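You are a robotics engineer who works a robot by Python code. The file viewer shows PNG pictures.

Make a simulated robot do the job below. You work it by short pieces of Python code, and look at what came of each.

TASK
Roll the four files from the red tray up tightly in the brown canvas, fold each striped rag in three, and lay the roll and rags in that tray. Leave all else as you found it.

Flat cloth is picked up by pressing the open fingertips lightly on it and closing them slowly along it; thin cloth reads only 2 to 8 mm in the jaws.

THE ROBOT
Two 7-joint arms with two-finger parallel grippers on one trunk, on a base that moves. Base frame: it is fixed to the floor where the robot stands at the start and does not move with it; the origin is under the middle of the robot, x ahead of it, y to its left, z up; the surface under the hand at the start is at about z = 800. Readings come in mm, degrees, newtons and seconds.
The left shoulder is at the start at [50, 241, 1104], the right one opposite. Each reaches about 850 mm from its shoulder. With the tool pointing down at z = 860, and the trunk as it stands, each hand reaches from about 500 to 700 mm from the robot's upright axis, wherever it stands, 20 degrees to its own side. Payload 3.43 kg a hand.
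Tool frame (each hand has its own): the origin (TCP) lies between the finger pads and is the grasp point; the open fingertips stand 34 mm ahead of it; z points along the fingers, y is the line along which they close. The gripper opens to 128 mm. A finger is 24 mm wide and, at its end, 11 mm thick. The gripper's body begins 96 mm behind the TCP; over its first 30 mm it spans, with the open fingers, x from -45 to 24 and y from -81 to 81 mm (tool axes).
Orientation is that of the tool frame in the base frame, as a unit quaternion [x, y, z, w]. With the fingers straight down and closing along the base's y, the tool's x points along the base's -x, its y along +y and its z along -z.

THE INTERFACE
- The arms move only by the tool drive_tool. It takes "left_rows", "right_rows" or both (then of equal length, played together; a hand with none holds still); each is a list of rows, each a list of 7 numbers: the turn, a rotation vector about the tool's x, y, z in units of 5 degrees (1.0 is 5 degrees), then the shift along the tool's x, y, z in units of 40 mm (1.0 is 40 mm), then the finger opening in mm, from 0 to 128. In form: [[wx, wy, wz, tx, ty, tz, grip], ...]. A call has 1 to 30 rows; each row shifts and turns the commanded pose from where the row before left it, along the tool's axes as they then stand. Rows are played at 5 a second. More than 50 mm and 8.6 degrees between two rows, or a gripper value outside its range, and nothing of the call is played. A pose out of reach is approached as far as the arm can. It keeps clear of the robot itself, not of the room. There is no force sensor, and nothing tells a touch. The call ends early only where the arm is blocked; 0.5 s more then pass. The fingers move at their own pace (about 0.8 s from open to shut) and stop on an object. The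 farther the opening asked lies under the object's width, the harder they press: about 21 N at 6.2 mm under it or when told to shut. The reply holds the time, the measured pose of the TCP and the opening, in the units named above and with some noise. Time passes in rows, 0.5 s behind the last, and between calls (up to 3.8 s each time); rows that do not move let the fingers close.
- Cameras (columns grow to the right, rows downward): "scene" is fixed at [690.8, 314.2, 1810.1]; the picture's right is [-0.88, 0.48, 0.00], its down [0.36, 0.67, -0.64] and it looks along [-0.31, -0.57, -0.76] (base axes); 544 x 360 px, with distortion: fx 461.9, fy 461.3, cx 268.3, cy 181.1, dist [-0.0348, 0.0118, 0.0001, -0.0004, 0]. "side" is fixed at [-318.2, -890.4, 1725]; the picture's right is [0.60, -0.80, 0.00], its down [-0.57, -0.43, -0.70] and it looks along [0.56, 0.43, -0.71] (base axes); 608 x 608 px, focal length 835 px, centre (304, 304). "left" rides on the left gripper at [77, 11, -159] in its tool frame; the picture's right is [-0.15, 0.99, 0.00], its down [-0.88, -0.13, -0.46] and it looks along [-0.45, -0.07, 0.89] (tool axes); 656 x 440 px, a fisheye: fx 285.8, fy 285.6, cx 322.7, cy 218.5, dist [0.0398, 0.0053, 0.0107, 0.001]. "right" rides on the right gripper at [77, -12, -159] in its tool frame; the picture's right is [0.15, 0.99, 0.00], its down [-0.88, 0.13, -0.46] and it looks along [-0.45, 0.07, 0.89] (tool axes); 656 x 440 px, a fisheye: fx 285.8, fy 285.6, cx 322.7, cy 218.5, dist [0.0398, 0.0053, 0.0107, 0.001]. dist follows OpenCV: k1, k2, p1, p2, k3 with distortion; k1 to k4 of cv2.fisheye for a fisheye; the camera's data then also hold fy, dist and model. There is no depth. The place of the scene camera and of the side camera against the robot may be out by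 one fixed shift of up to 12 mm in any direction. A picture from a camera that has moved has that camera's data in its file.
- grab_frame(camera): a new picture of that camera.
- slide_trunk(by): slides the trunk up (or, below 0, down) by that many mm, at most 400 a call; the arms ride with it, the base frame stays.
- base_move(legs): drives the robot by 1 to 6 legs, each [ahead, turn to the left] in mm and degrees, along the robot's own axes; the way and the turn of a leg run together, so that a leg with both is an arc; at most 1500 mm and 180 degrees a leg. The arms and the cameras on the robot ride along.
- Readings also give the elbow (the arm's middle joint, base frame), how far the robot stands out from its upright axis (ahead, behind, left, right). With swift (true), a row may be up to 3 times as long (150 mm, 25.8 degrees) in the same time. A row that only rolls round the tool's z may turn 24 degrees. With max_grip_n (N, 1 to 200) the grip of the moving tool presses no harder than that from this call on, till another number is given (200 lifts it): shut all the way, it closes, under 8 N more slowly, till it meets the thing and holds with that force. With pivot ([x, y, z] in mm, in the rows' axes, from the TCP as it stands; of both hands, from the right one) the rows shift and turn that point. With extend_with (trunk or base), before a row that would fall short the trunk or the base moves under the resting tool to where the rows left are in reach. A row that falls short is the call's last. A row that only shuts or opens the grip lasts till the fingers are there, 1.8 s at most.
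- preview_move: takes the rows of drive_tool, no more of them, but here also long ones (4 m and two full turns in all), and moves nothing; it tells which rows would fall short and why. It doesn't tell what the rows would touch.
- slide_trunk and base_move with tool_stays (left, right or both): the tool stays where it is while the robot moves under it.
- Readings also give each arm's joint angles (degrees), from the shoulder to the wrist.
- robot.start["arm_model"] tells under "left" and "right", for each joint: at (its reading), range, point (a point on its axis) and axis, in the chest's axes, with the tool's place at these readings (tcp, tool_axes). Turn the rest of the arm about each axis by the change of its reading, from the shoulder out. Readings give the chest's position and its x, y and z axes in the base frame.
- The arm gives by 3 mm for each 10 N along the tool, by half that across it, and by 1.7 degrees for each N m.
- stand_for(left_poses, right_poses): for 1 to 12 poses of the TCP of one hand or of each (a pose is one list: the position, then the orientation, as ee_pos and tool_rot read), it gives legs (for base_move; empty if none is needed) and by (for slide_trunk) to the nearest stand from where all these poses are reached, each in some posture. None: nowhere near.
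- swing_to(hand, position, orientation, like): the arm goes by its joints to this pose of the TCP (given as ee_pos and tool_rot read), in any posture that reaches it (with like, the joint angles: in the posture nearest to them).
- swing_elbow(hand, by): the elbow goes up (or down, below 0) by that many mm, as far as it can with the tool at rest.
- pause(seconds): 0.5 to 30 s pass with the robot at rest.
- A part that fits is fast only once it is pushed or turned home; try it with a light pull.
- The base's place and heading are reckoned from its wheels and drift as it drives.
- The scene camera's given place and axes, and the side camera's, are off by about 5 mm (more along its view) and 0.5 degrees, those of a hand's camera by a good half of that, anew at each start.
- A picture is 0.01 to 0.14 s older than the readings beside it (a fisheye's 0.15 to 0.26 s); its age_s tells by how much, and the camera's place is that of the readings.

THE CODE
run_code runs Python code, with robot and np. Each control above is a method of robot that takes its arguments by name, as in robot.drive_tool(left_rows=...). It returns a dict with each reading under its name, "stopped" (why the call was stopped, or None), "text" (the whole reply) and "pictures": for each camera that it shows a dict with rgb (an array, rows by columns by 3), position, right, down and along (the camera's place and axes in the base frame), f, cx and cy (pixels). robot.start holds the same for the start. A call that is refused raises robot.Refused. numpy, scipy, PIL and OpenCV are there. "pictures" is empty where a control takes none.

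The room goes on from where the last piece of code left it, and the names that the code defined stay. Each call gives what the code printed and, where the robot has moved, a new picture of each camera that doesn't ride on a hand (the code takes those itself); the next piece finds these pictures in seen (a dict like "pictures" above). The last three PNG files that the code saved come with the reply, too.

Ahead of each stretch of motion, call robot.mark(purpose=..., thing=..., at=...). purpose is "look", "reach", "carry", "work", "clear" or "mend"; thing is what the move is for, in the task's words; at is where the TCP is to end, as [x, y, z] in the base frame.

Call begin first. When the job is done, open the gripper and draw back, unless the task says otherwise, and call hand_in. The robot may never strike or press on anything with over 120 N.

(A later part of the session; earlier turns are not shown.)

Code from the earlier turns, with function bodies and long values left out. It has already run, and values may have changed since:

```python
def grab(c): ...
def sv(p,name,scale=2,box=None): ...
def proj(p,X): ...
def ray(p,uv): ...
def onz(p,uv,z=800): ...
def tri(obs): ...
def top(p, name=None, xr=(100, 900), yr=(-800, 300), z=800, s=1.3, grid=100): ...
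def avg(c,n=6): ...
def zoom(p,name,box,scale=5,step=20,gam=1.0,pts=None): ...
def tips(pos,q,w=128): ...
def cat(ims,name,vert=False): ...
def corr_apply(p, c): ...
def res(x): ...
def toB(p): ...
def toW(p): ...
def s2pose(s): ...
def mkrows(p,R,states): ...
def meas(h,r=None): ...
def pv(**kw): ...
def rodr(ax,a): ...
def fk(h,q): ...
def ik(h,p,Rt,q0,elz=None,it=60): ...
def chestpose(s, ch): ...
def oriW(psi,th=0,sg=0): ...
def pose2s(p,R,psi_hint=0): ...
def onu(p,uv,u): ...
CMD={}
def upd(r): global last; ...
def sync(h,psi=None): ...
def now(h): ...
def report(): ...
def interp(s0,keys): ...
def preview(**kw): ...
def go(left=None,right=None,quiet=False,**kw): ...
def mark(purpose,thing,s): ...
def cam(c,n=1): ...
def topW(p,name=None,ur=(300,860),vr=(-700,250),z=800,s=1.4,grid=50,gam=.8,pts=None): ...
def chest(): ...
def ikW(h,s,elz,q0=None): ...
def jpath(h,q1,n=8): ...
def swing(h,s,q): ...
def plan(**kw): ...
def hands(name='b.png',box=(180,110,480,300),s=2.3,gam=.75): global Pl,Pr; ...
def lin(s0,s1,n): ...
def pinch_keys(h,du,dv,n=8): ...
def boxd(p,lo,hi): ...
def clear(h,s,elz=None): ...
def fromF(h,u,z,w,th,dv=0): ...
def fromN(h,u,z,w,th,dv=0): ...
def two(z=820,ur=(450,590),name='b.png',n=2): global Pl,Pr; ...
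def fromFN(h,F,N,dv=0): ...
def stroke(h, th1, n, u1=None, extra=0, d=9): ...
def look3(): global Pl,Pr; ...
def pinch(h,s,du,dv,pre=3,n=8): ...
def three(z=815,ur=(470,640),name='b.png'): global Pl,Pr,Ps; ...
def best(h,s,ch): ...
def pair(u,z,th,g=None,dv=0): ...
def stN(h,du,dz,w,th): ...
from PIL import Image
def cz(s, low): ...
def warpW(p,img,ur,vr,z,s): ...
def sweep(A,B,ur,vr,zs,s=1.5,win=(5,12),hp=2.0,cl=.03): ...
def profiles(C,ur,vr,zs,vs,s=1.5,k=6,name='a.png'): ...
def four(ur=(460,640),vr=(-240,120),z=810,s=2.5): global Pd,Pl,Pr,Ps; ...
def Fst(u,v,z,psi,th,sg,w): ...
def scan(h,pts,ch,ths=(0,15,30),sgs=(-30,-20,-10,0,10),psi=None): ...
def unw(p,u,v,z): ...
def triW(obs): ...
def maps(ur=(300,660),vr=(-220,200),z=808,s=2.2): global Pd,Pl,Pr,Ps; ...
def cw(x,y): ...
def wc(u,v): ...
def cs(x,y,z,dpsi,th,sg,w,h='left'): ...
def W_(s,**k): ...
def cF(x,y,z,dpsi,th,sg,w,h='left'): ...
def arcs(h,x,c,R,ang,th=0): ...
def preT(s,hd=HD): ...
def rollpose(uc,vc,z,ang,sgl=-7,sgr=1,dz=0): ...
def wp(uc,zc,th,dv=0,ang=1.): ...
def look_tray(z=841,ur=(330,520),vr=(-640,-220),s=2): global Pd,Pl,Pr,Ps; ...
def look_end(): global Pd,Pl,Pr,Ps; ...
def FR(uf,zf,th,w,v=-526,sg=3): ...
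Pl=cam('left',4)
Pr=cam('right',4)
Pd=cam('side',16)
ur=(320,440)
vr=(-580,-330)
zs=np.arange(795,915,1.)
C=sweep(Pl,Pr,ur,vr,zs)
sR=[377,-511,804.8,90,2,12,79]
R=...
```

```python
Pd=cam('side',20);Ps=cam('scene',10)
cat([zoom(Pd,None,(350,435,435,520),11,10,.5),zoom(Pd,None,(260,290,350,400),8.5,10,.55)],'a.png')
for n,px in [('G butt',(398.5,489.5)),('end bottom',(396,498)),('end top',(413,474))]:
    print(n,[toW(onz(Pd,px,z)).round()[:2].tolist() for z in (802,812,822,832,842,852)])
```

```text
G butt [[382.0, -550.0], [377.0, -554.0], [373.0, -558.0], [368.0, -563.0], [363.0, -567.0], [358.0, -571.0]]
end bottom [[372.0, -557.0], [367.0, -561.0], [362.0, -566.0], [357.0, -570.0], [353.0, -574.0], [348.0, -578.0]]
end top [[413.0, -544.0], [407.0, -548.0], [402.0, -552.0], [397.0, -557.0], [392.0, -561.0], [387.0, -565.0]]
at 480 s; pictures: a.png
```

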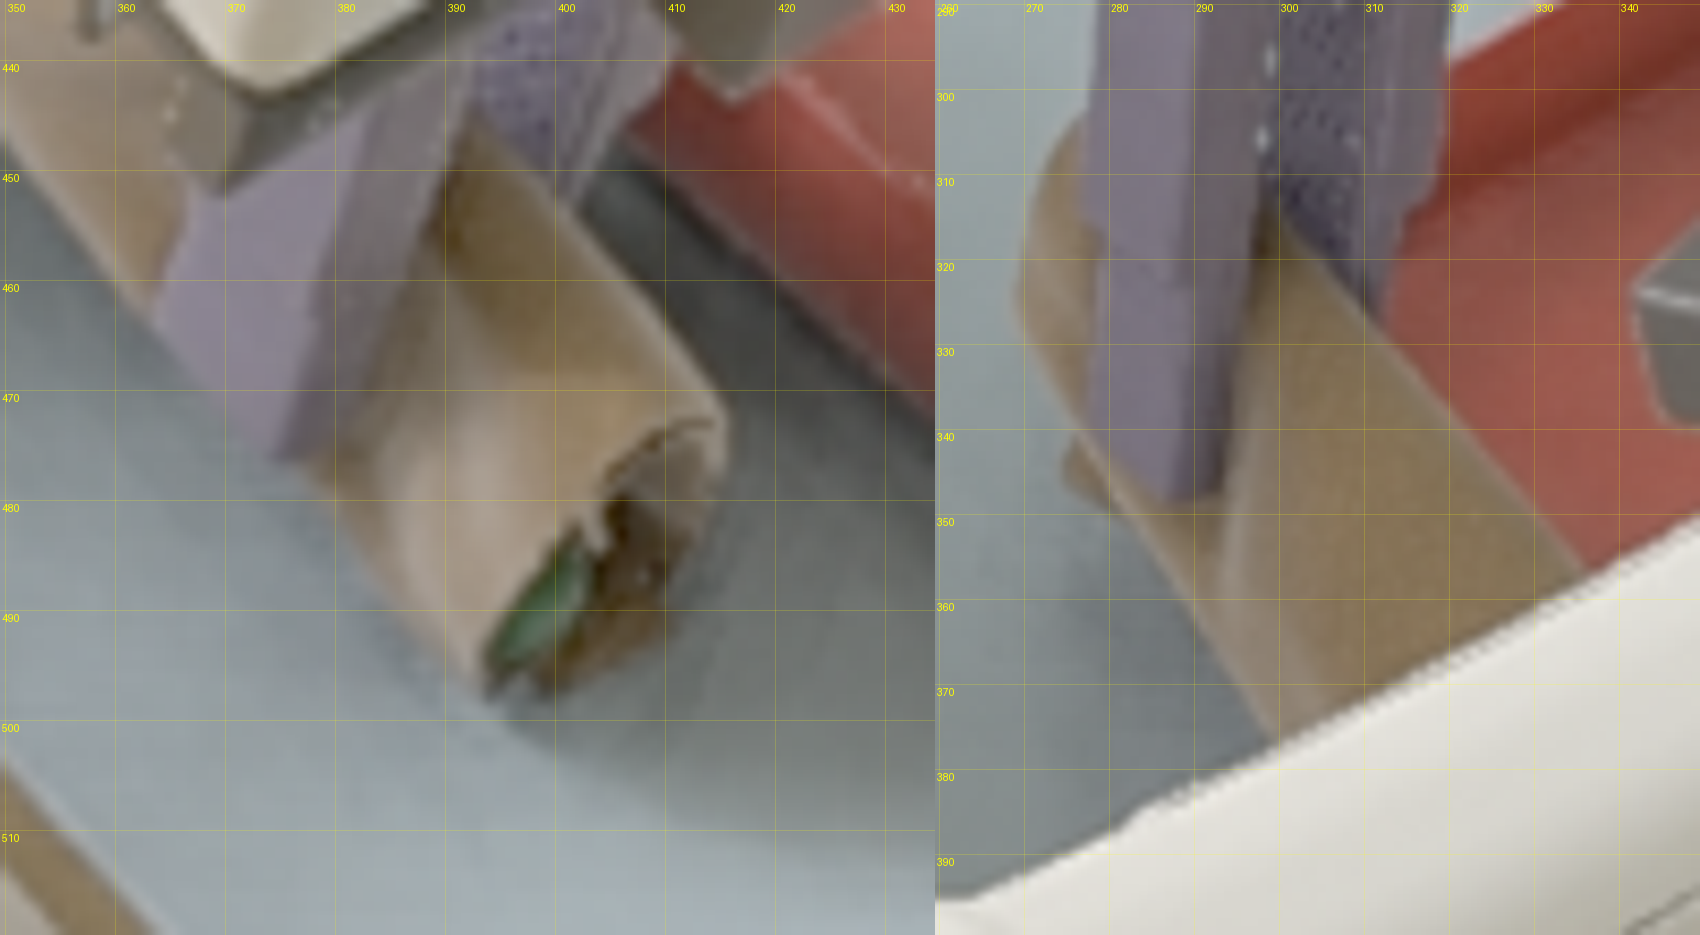

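```python
go(right=[(2,[381,-521,842,90,-1,7,0]),(4,[384,-527,876,90,-4,1,0]),(1,[])],max_grip_n=8)
Pd=cam('side',8);Ps=cam('scene',6);Pl=cam('left',3);Pr=cam('right',3)
cat([zoom(Pd,None,(340,410,440,510),9,10,.5),zoom(Pd,None,(260,290,350,400),8.2,10,.55)],'a.png')
cat([topW(p,None,ur=(320,480),vr=(-620,-240),z=890,s=2.2,grid=20,gam=.6) for p in(Pl,Pr)],'b.png',False)
```

```text
left now [ 388.7 -319.9  878.   269.8  -12.1   -6.5   18.8] err [ 0.7  0.1 -0.  -0.2 -0.1  0.  18.8] q [ 94  -9 -88  59 -76  86   5] el [ 446.   10. 1123.]
right now [ 383.9 -526.3  875.9   89.8   -4.4    0.7   17.8] err [-0.1  0.7 -0.1 -0.2 -0.4 -0.3 17.8] q [ 94  47 -88  75 -88 100 -88] el [ 105. -521. 1117.]
t 485.7 stopped None chest z 1102.7
at 487 s; pictures: scene, side, a.png, b.png
```

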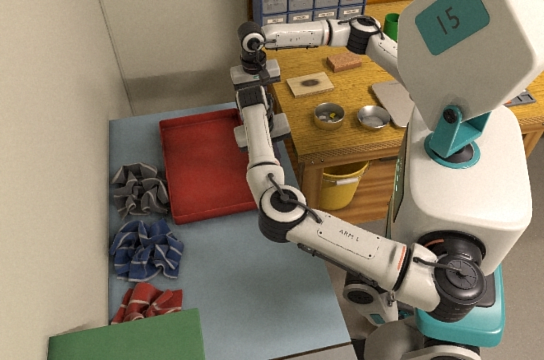

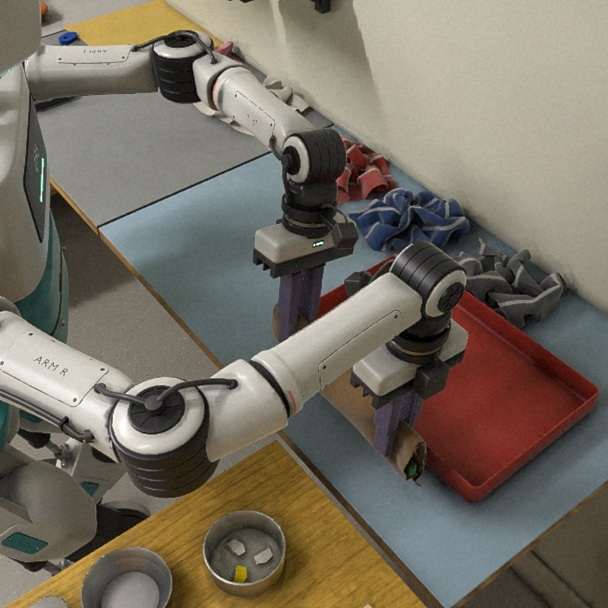

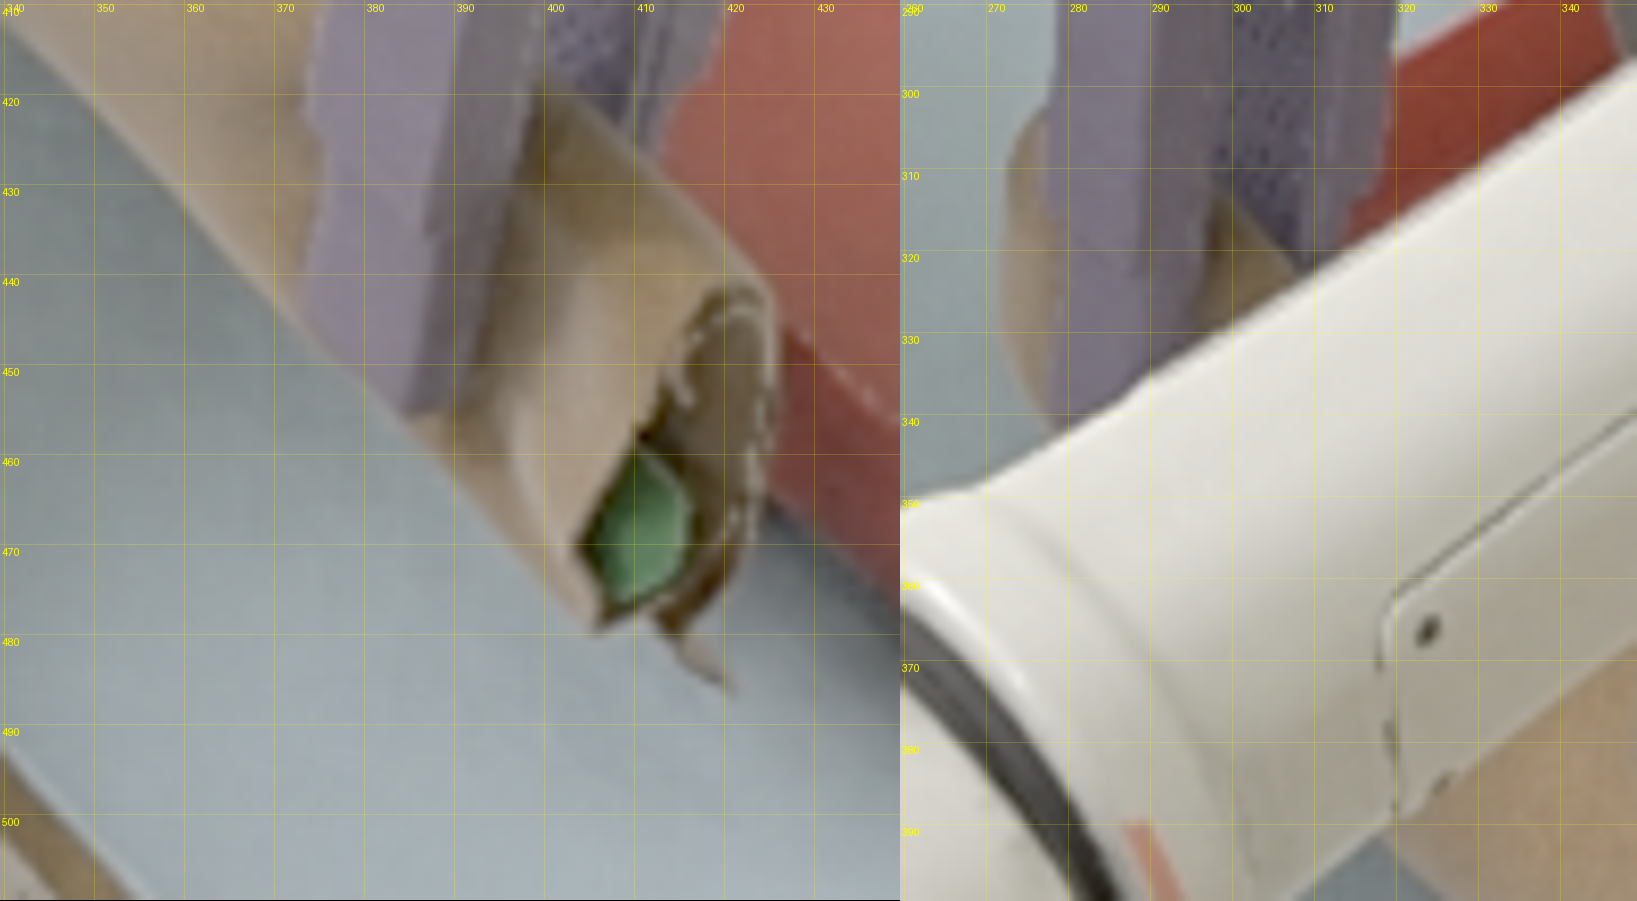

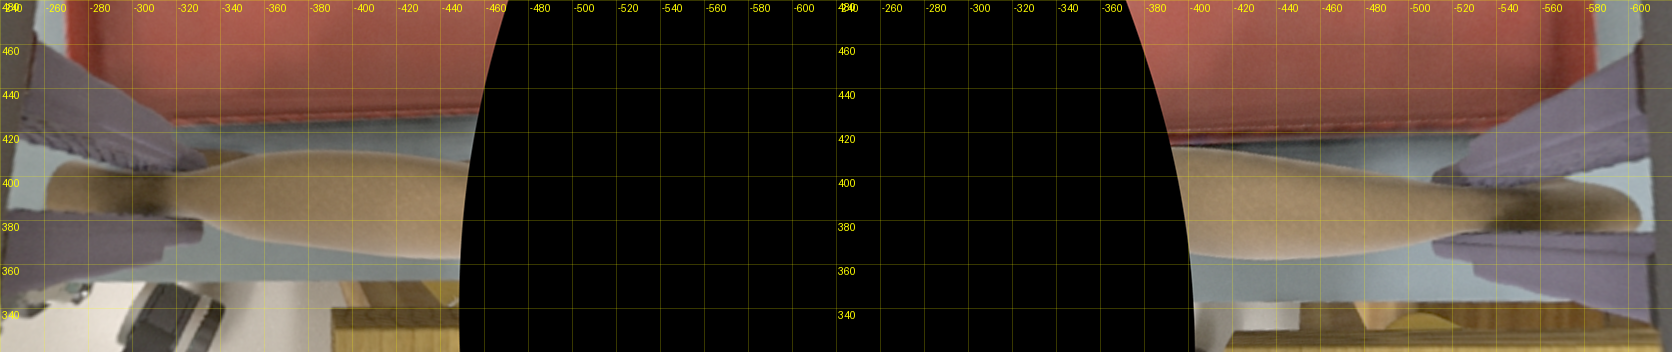

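```python
def atv(p,px,v):
    a=toW(onz(p,px,800)); b=toW(onz(p,px,900)); return (a+(b-a)*(v-a[1])/(b[1]-a[1])).round()
print('finger corner',atv(Pd,(384,456),-538.3))
for n,px in [('bottom',(406,479.5)),('near bulge',(403,470)),('top',(421,441)),('G butt',(411,468)),('tail root',(414,480)),('tail tip',(421,487))]:
    print(n,atv(Pd,px,-572),atv(Pd,px,-580))
a=np.array([388.5,-320,890]); b=np.array([384,-526,890]); e=(b-a)/np.linalg.norm(b-a)
for px in [(340,412.5),(352,424),(365,437),(318.5,402)]:
    P=np.array([toW(onz(Pd,px,z)) for z in np.arange(780,930,1.)]); d=(P-a)-np.outer((P-a)@e,e); i=np.linalg.norm(d,axis=1).argmin(); print(px,P[i].round(),d[i].round(1))
```

```text
finger corner [ 361. -538.  881.]
bottom [ 368. -572.  865.] [ 359. -580.  884.]
near bulge [ 360. -572.  893.] [ 351. -580.  910.]
top [ 384. -572.  930.] [ 374. -580.  947.]
G butt [ 374. -572.  884.] [ 365. -580.  902.]
tail root [ 383. -572.  851.] [ 373. -580.  869.]
tail tip [ 398. -572.  821.] [ 388. -580.  840.]
(340, 412.5) [ 362. -454.  878.] [-24.1   0.5 -12. ]
(352, 424) [ 362. -477.  879.] [-23.3   0.5 -11. ]
(365, 437) [ 362. -502.  879.] [-22.5   0.5 -11. ]
(318.5, 402) [ 352. -422.  874.] [-34.2   0.7 -16. ]
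at 487 s; pictures: none, as the robot has not moved
```

```python
def rp(d,z,thl,thr): return [431+d,-322,z+2,272,thl,-6.5,0],[438+d,-528.5,z,92,thr,-1,0]
K=[(2,rp(-27,875,-12,-5)),(2,rp(-3,873,-11,-5)),(2,rp(18,871,-10,-4)),(1,rp(27,864,-9,-3)),(2,rp(34,848,-7,-1)),(2,rp(39,835,-4,1))]
L=[(n,k[0]) for n,k in K]+[(1,[])]; R=[(n,k[1]) for n,k in K]+[(1,[])]
S,rows,n=plan(left=L,right=R); txt=robot.preview_move(left_rows=rows['left'],right_rows=rows['right'])['text']; print(txt[:400])
if 'every row' in txt:
    mark('carry','canvas roll into the red tray',rp(42,816,0,0)[1])
    go(left=L,right=R,max_grip_n=8)
    Pd=cam('side',8);Ps=cam('scene',6);Pl=cam('left',3);Pr=cam('right',3)
    cat([zoom(Pd,None,(380,380,510,500),7,10,.5),zoom(Ps,None,(180,110,290,230),7,0,.55)],'a.png')
    cat([topW(p,None,ur=(400,560),vr=(-640,-220),z=830,s=2,grid=20,gam=.6) for p in(Pl,Pr)],'b.png',False)
```

```text
every row is in reach
left now [ 470.4 -321.9  836.6  272.2   -4.1   -6.5   18.4] err [ 0.4  0.1 -0.4  0.2 -0.1  0.  18.4] q [ 92 -10 -93  49 -82  82  -3] el [ 443.    5. 1110.]
right now [ 476.3 -528.1  834.3   92.1    0.8   -1.    17.8] err [-0.7  0.4 -0.7  0.1 -0.2 -0.  17.8] q [ 89  33 -88  55 -92  90 -96] el [ 174. -485. 1100.]
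t 489.4 stopped None chest z 1102.8
at 491 s; pictures: scene, side, a.png, b.png
```

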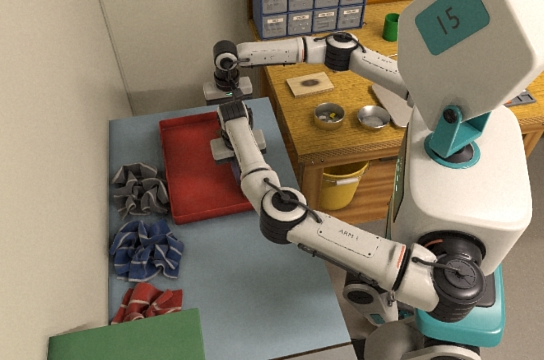

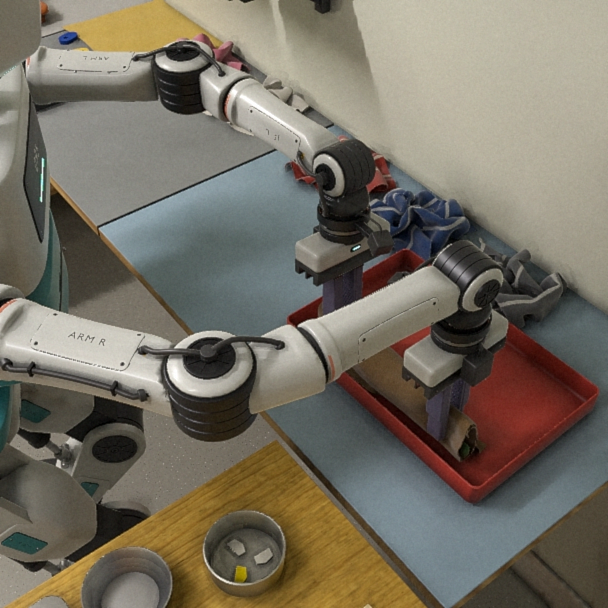

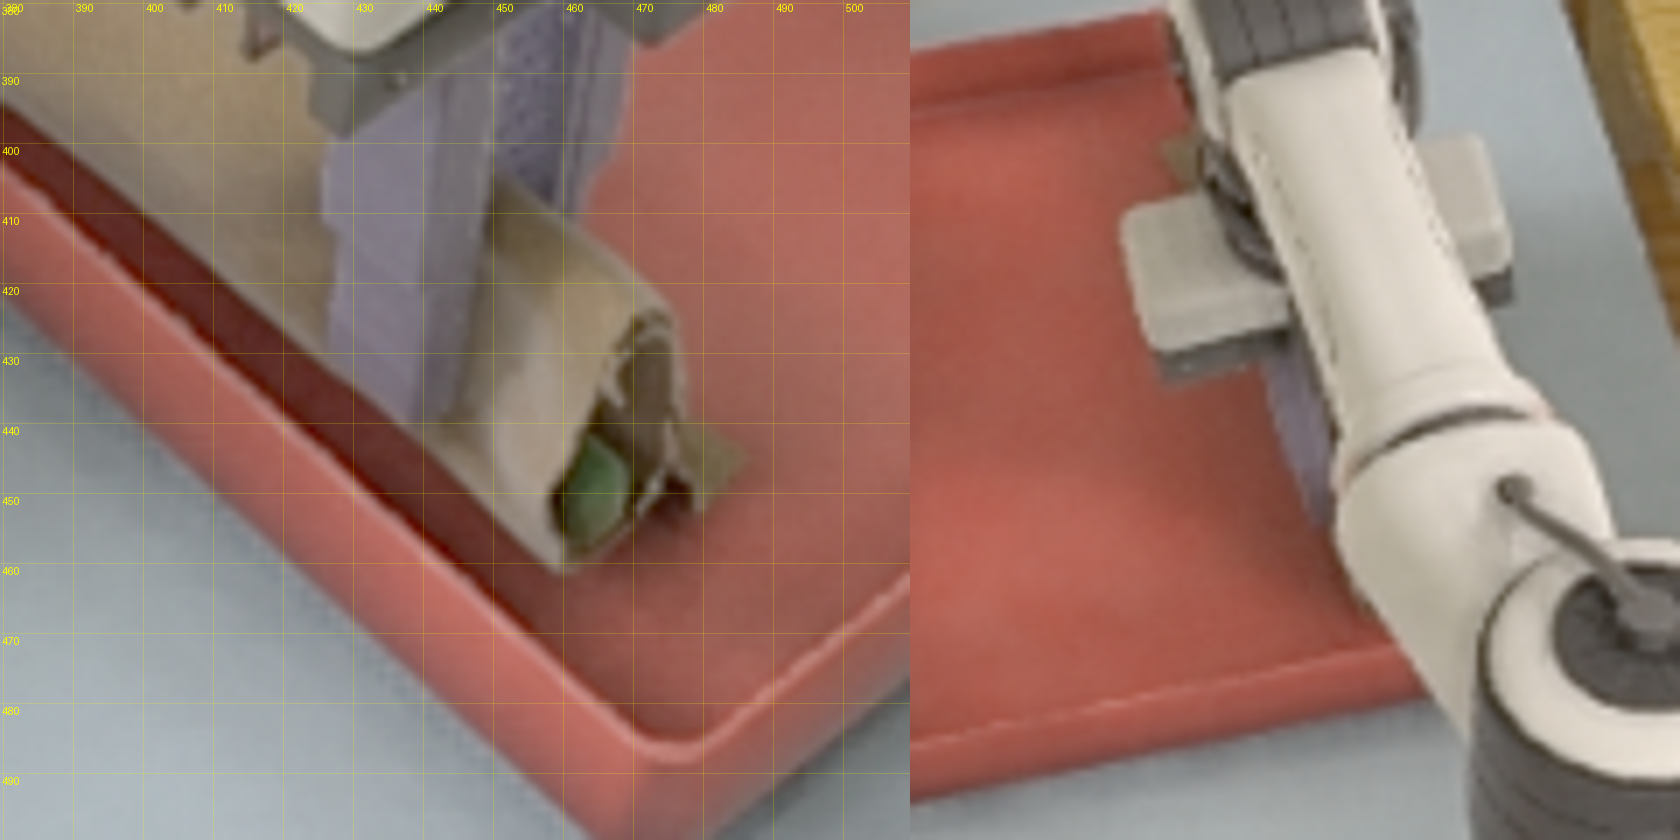

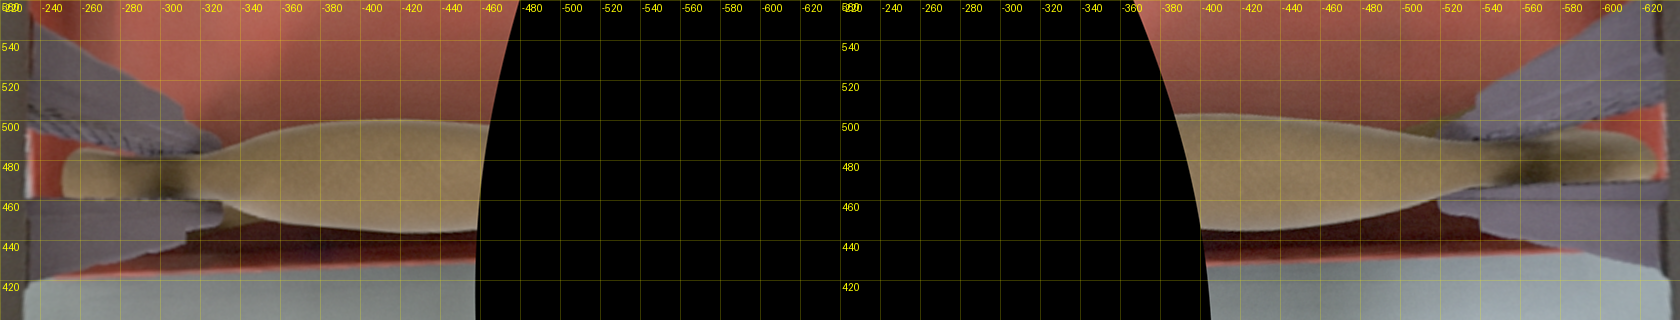

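```python
K=[(2,rp(48,838,-2,3)),(4,rp(72,836,0,6))]
L=[(n,k[0]) for n,k in K]+[(1,[])]; R=[(n,k[1]) for n,k in K]+[(1,[])]
def safe_go(**kw):
    a={k:v for k,v in kw.items() if k in('left','right')}
    S,rows,n=plan(**a); k=int(np.ceil(n/30))
    txt=robot.preview_move(**{h+'_rows':mkrows(*s2pose(CMD[h]),S[h][::-1][::k][::-1]) for h in S})['text']
    if 'every row' not in txt: print('NOT RUN:',txt[:700]); return False
    go(**kw); return True
def look_t():
    global Pd,Ps,Pl,Pr
    Pd=cam('side',8);Ps=cam('scene',6);Pl=cam('left',3);Pr=cam('right',3)
    cat([zoom(Pd,None,(400,360,530,480),7,10,.5),zoom(Ps,None,(170,110,280,230),7,0,.55)],'a.png')
    cat([topW(p,None,ur=(400,600),vr=(-640,-220),z=820,s=2,grid=20,gam=.6) for p in(Pl,Pr)],'b.png',False)
if safe_go(left=L,right=R,max_grip_n=8): look_t()
```

```text
left now [ 503.4 -322.1  838.2  272.1    0.    -6.4   18.4] err [ 0.4 -0.1  0.2  0.1  0.   0.1 18.4] q [ 92 -11 -94  45 -84  82  -6] el [ 440.    2. 1114.]
right now [ 509.8 -528.1  835.7   92.1    5.8   -1.    17.8] err [-0.2  0.4 -0.3  0.1 -0.2  0.  17.8] q [ 89  30 -87  51 -93  86 -97] el [ 185. -476. 1098.]
t 492.6 stopped None chest z 1102.8
at 493 s; pictures: scene, side, a.png, b.png
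```

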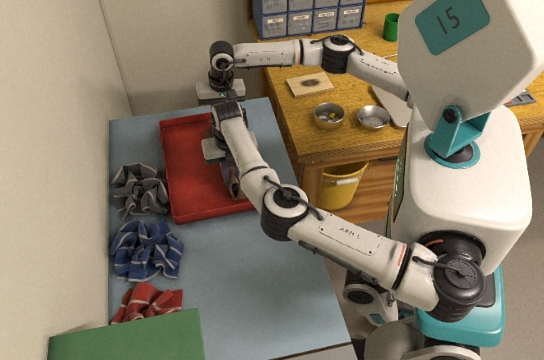

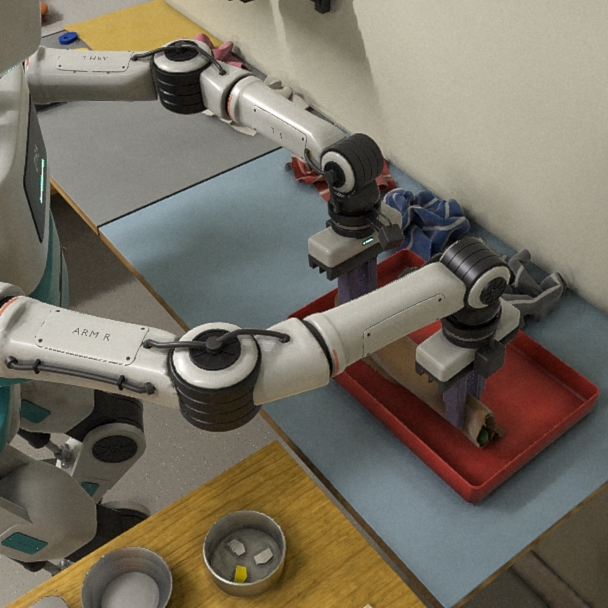

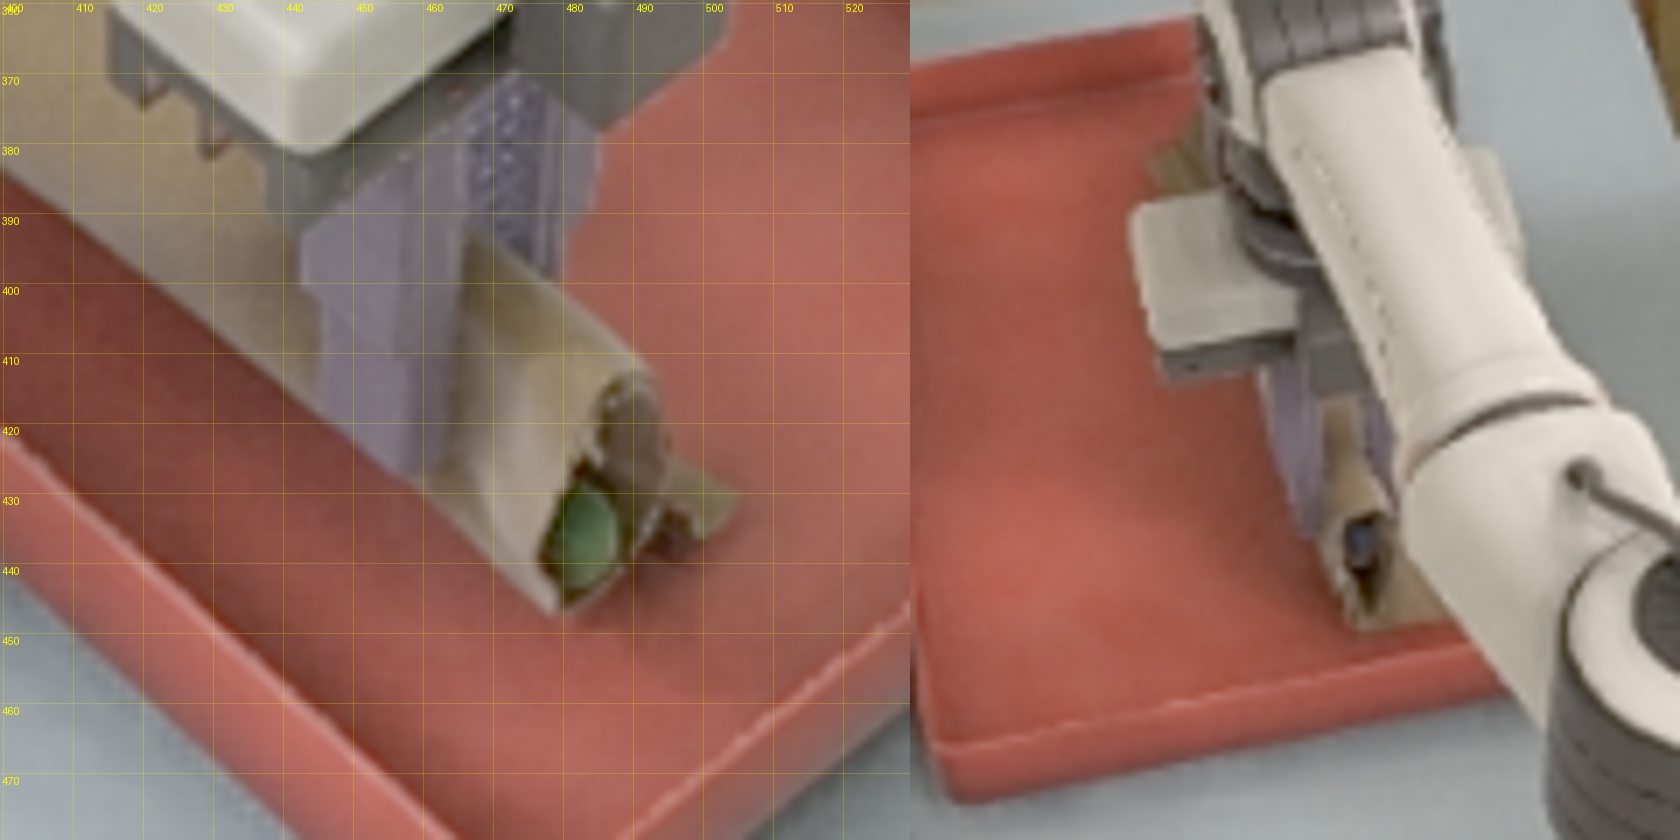

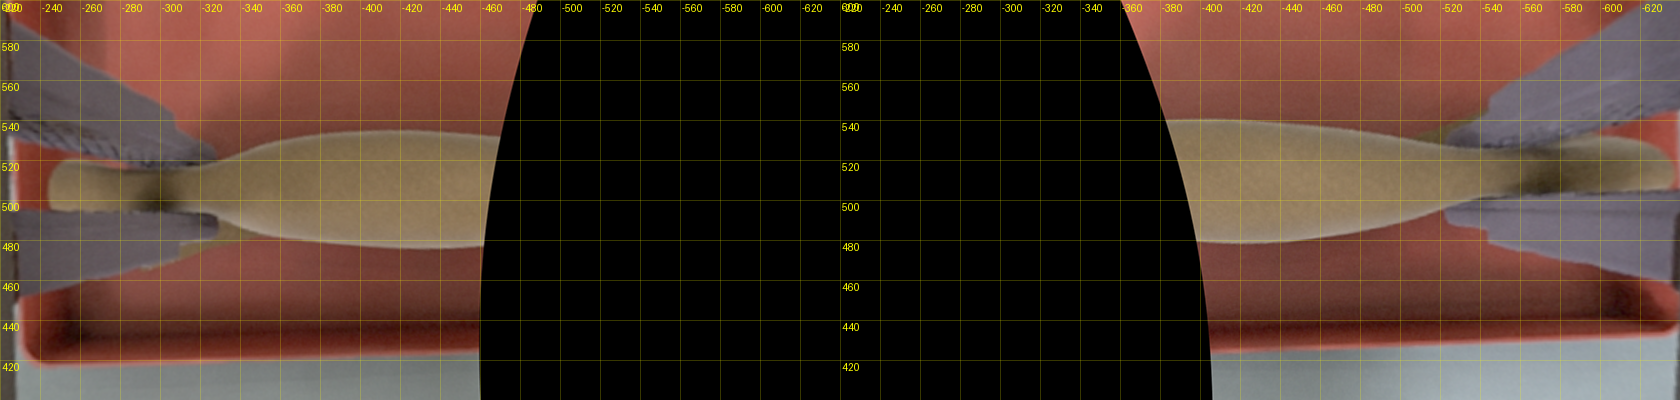

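```python
def lp(d,z,th): return [431+d,-322,z,272,th,-6.5,0]
def rq(d,z,th,v=-528.5,sg=-1): return [438+d,v,z,92,th,sg,0]
mark('work','canvas roll, tuck the tail under',rq(48,820,0))
L=[(3,lp(62,836,-3)),(3,lp(52,824,-8)),(2,[])]
R=[(3,rq(60,856,0,-527.5,-3)),(3,rq(42,870,-8,-523.5,-7)),(2,[])]
if safe_go(left=L,right=R,max_grip_n=8): look_t()
```

```text
left now [ 482.5 -322.   826.6  271.3   -8.    -6.8   19. ] err [-0.5  0.   2.6 -0.7  0.  -0.3 19. ] q [ 89 -12 -92  40 -80  84 -11] el [ 437.   -2. 1099.]
right now [ 480.2 -523.1  870.3   91.5   -7.6   -6.9   18.4] err [ 0.2  0.4  0.3 -0.5  0.4  0.1 18.4] q [ 94  22 -92  42 -95  99 -98] el [ 219. -445. 1122.]
t 494.4 stopped None chest z 1102.8
at 496 s; pictures: scene, side, a.png, b.png
```

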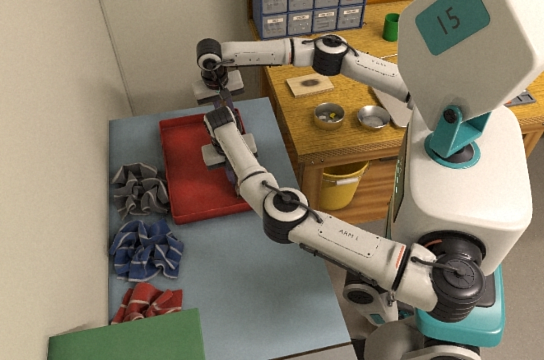

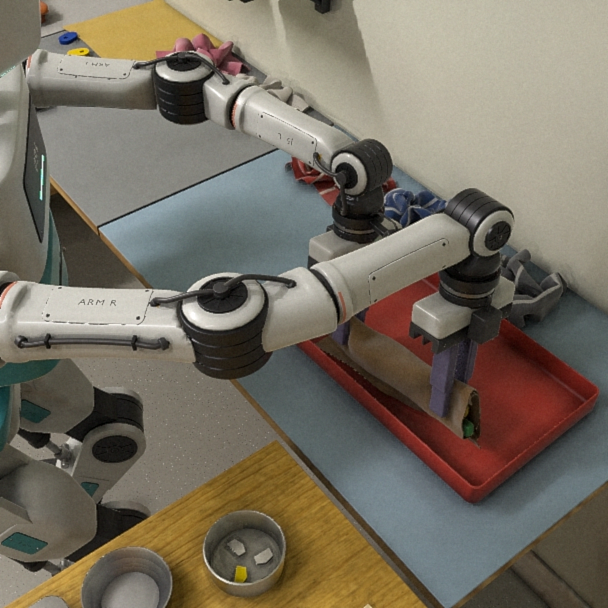

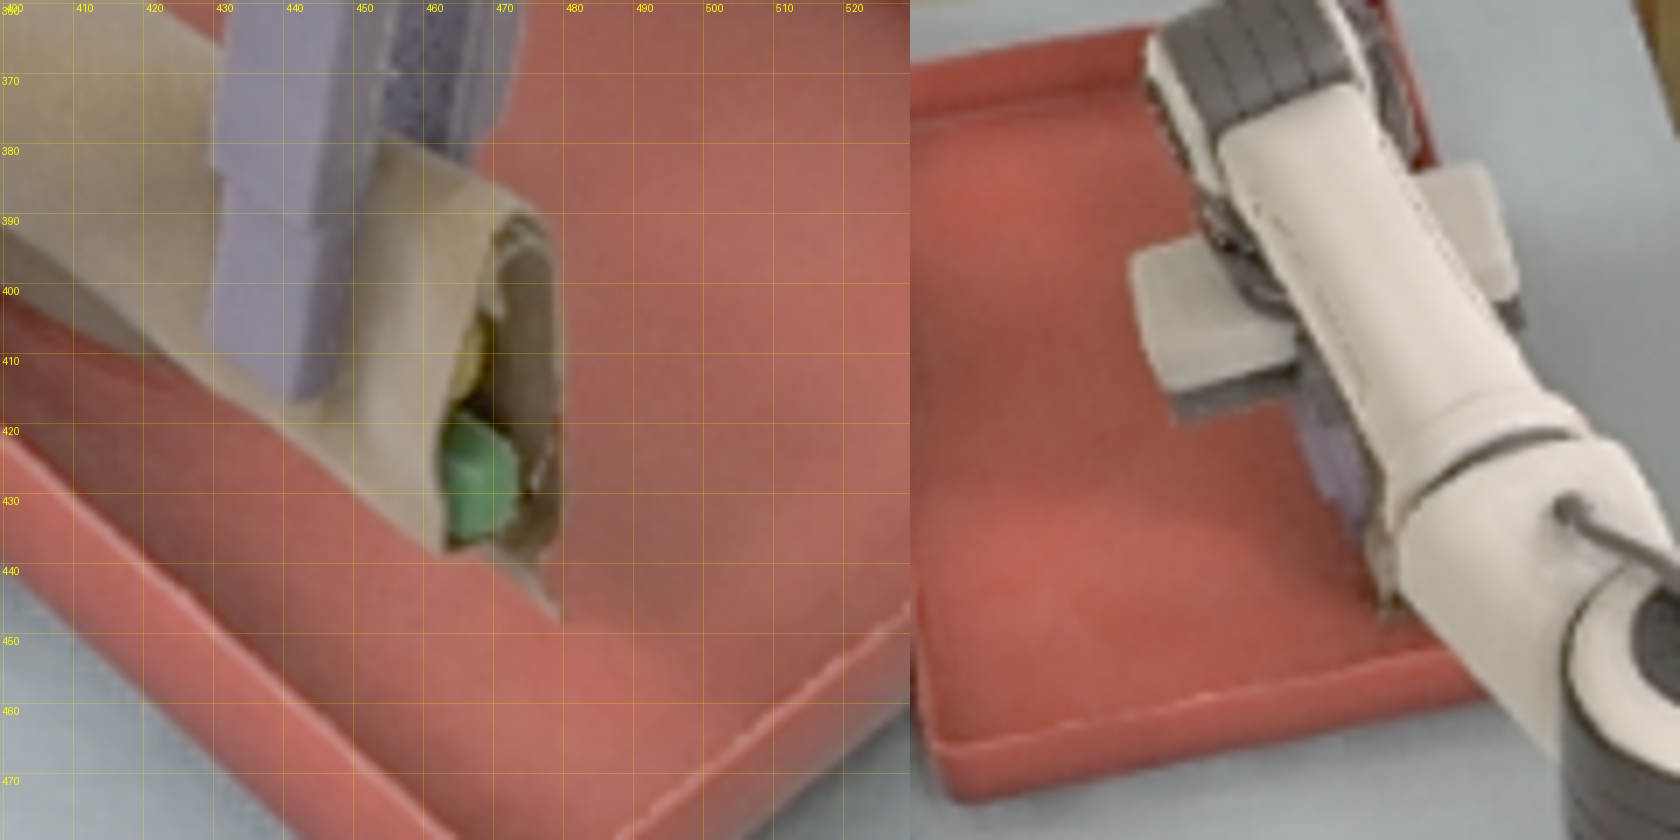

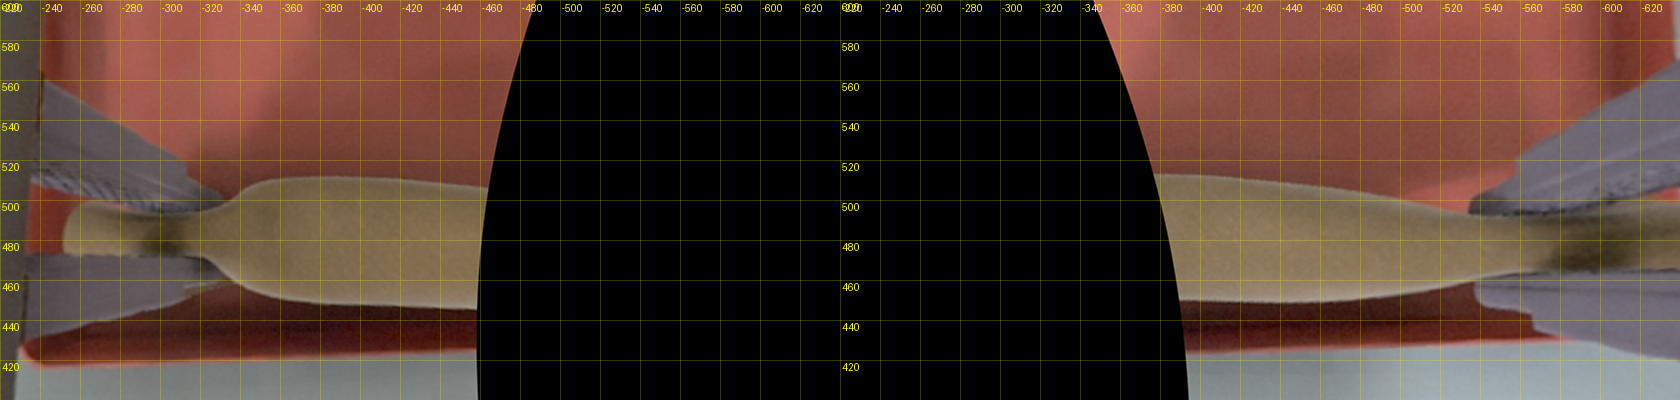

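```python
L=[(2,lp(52,826,-8)),(7,lp(54,827,-6)),(1,[])]
R=[(2,rq(38,864,-15,-524.5,-7)),(3,rq(46,848,-15,-527,-6)),(4,rq(55,829,-12,-528.5,-4)),(1,[])]
if safe_go(left=L,right=R,max_grip_n=8): look_t()
```

```text
NOT RUN: right hand would fall short: row 4, 5 (row 4: the arm is stretched; short by 5.0 mm and 0.0 degrees; no clear posture reaches the last pose from here; it does with the base 100.0 mm ahead and 0.0 to the left; it does with the tool turned by [-3.0, -15.0, 1.0] degrees about the base axes; with extend_with the robot looks for a place from which the rows are in reach)
at 496 s; pictures: scene, side
```

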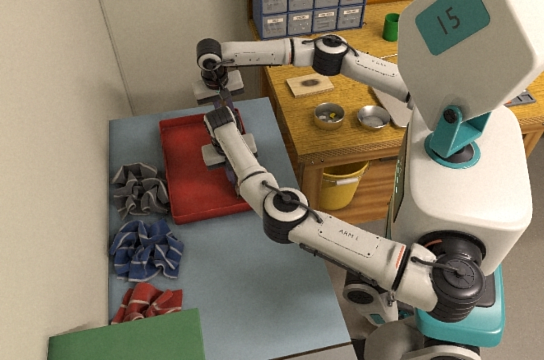

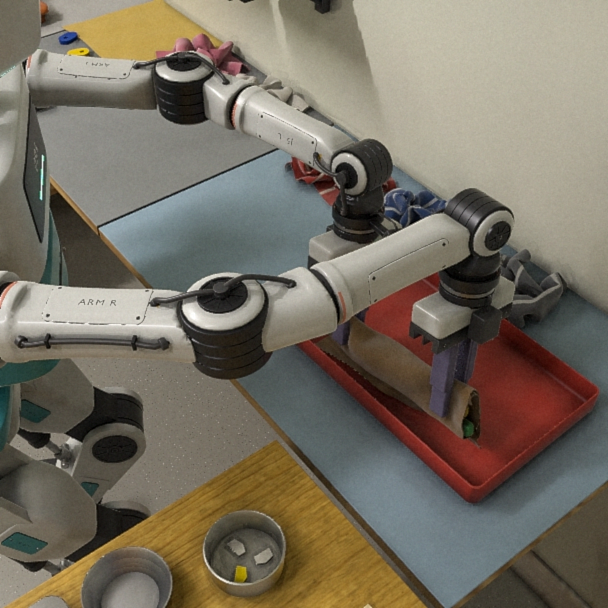

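```python
L=[(2,lp(52,826,-8)),(7,lp(54,827,-6)),(1,[])]
R=[(2,rq(40,863,-11,-524.5,-8)),(3,rq(48,847,-11,-527,-8)),(4,rq(56,829,-9,-528.5,-7)),(1,[])]
if safe_go(left=L,right=R,max_grip_n=8): look_t()
```

```text
left now [ 485.4 -321.8  827.7  272.2   -6.    -6.4   18.8] err [ 0.4  0.2  0.7  0.2 -0.   0.1 18.8] q [ 90 -12 -92  42 -81  83  -9] el [ 437.   -2. 1102.]
right now [ 493.6 -527.7  829.3   92.2   -9.1   -7.1   18.4] err [-0.4  0.8  0.3  0.2 -0.1 -0.1 18.4] q [  90   14  -93   27  -96   96 -105] el [ 247. -412. 1101.]
t 498.4 stopped None chest z 1102.8
at 498 s; pictures: scene, side, a.png, b.png
```

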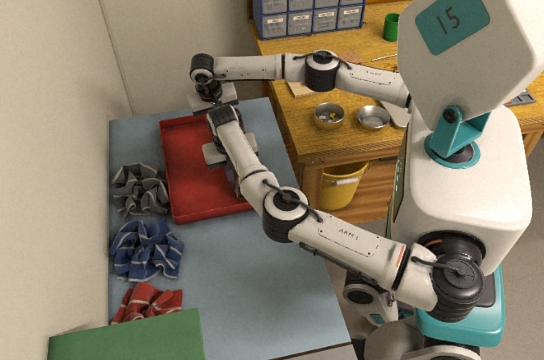

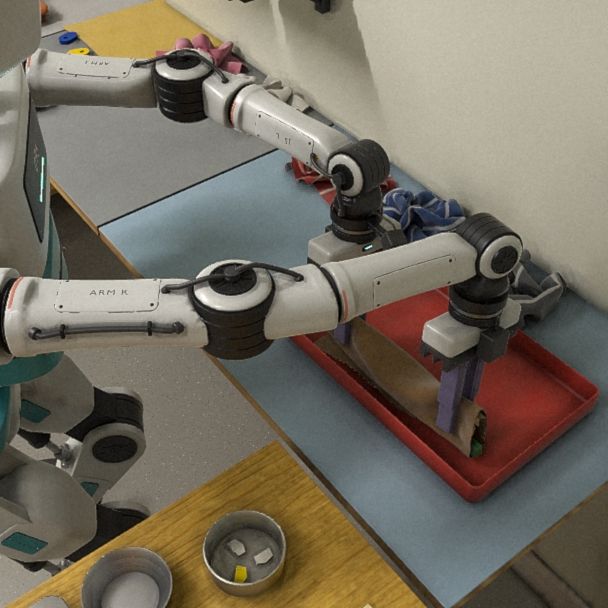

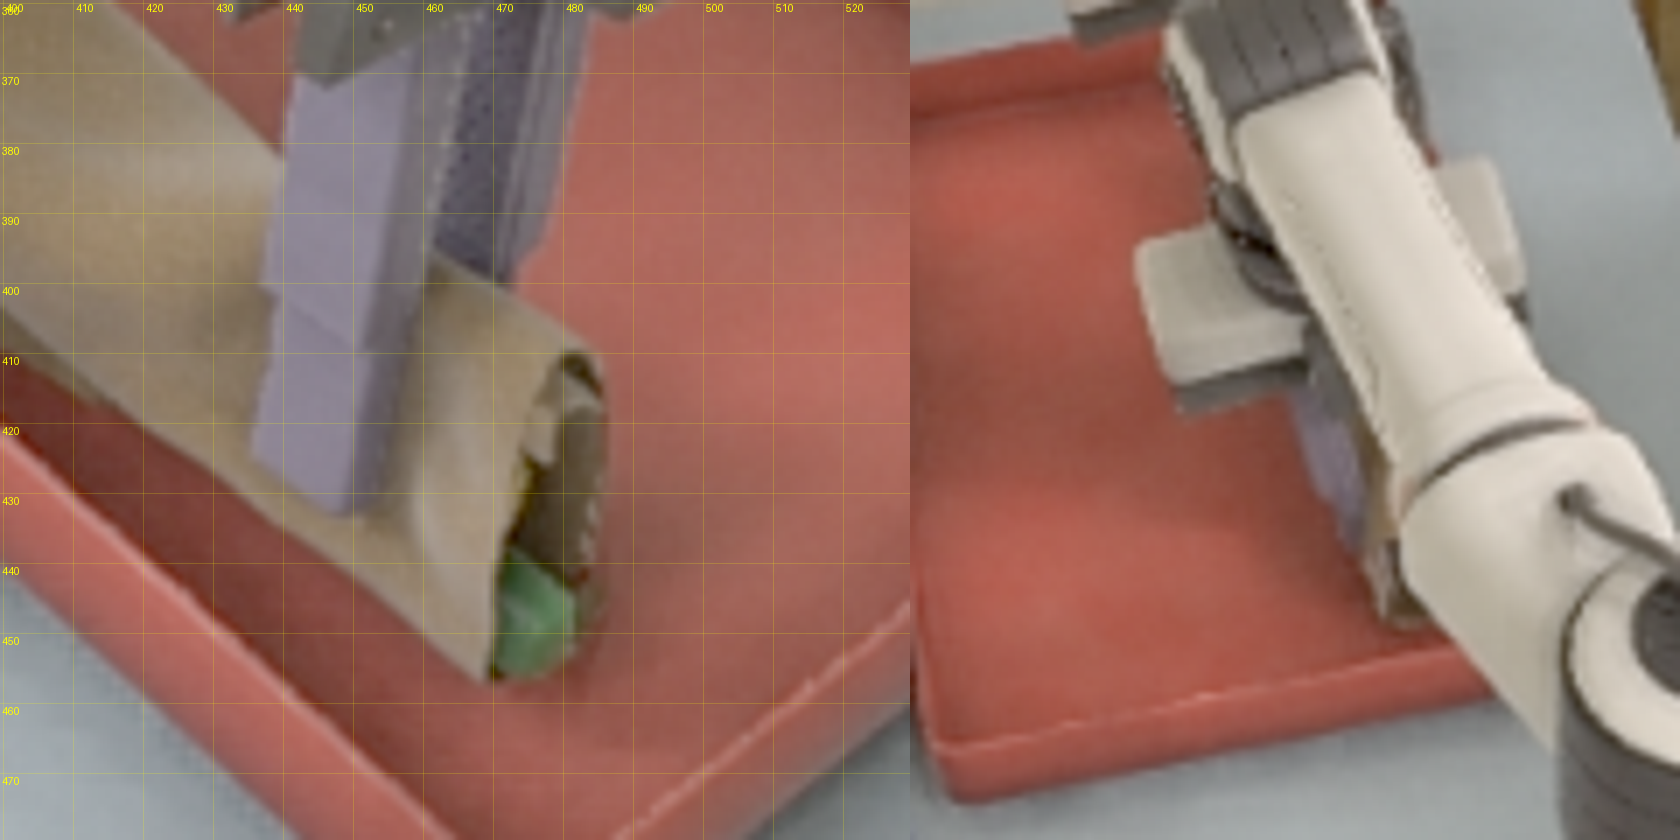

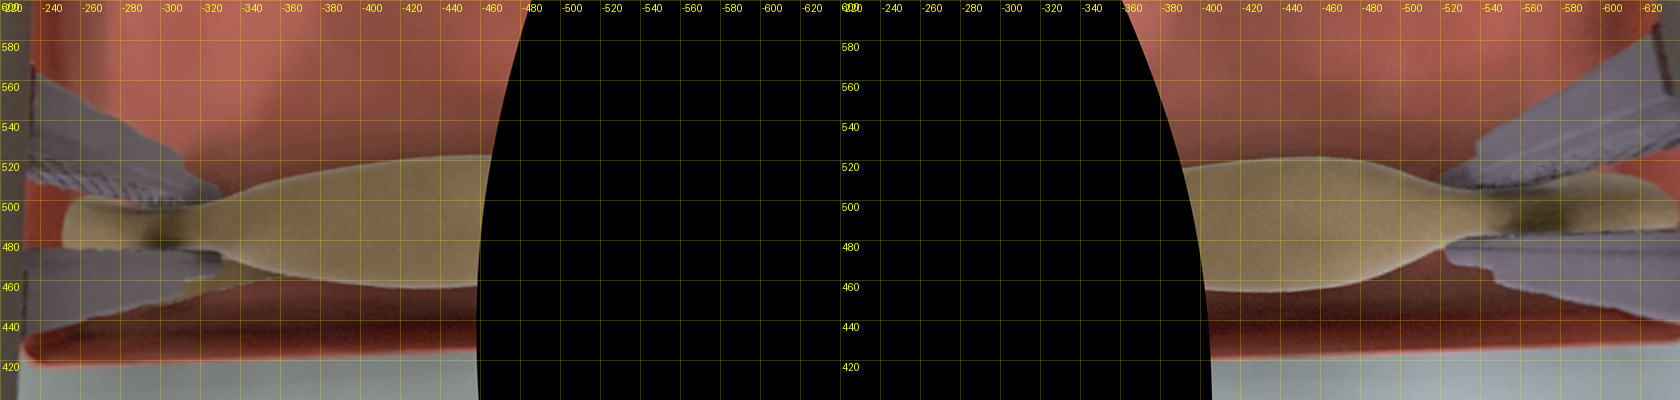

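```python
sl=list(CMD['left']); sr=list(CMD['right'])
def rel(s,du,dz,th,w=0,sg=None):
    s=list(s); s[0]+=du; s[2]+=dz; s[4]=th; s[6]=w
    if sg is not None: s[5]=sg
    return s
mark('carry','canvas roll, set down on its tail',rel(sr,-18,-5,14))
L=[(2,rel(sl,-7,0,3)),(3,rel(sl,-16,-3,14)),(1,[]),(2,rel(sl,-23,-4,14,33)),(2,[])]
R=[(2,rel(sr,-8,-1,2,0,-5)),(3,rel(sr,-18,-4,14,0,-2)),(1,[]),(2,rel(sr,-25,-5,14,33,-2)),(2,[])]
if safe_go(left=L,right=R,max_grip_n=8): look_t()
```

```text
left now [ 462.  -321.7  822.8  272.1   14.    -6.6   32.8] err [ 0.   0.3 -0.2  0.1 -0.  -0.1 -0.2] q [  95  -11 -102   67  -96   77   16] el [ 440.    3. 1129.]
right now [ 469.7 -527.6  824.3   92.2   14.2   -2.2   33.2] err [ 0.7  0.9  0.3  0.2  0.2 -0.2  0.2] q [ 87  48 -89  78 -95  75 -87] el [ 103. -522. 1094.]
t 500.5 stopped None chest z 1104.9
at 501 s; pictures: scene, side, a.png, b.png
```

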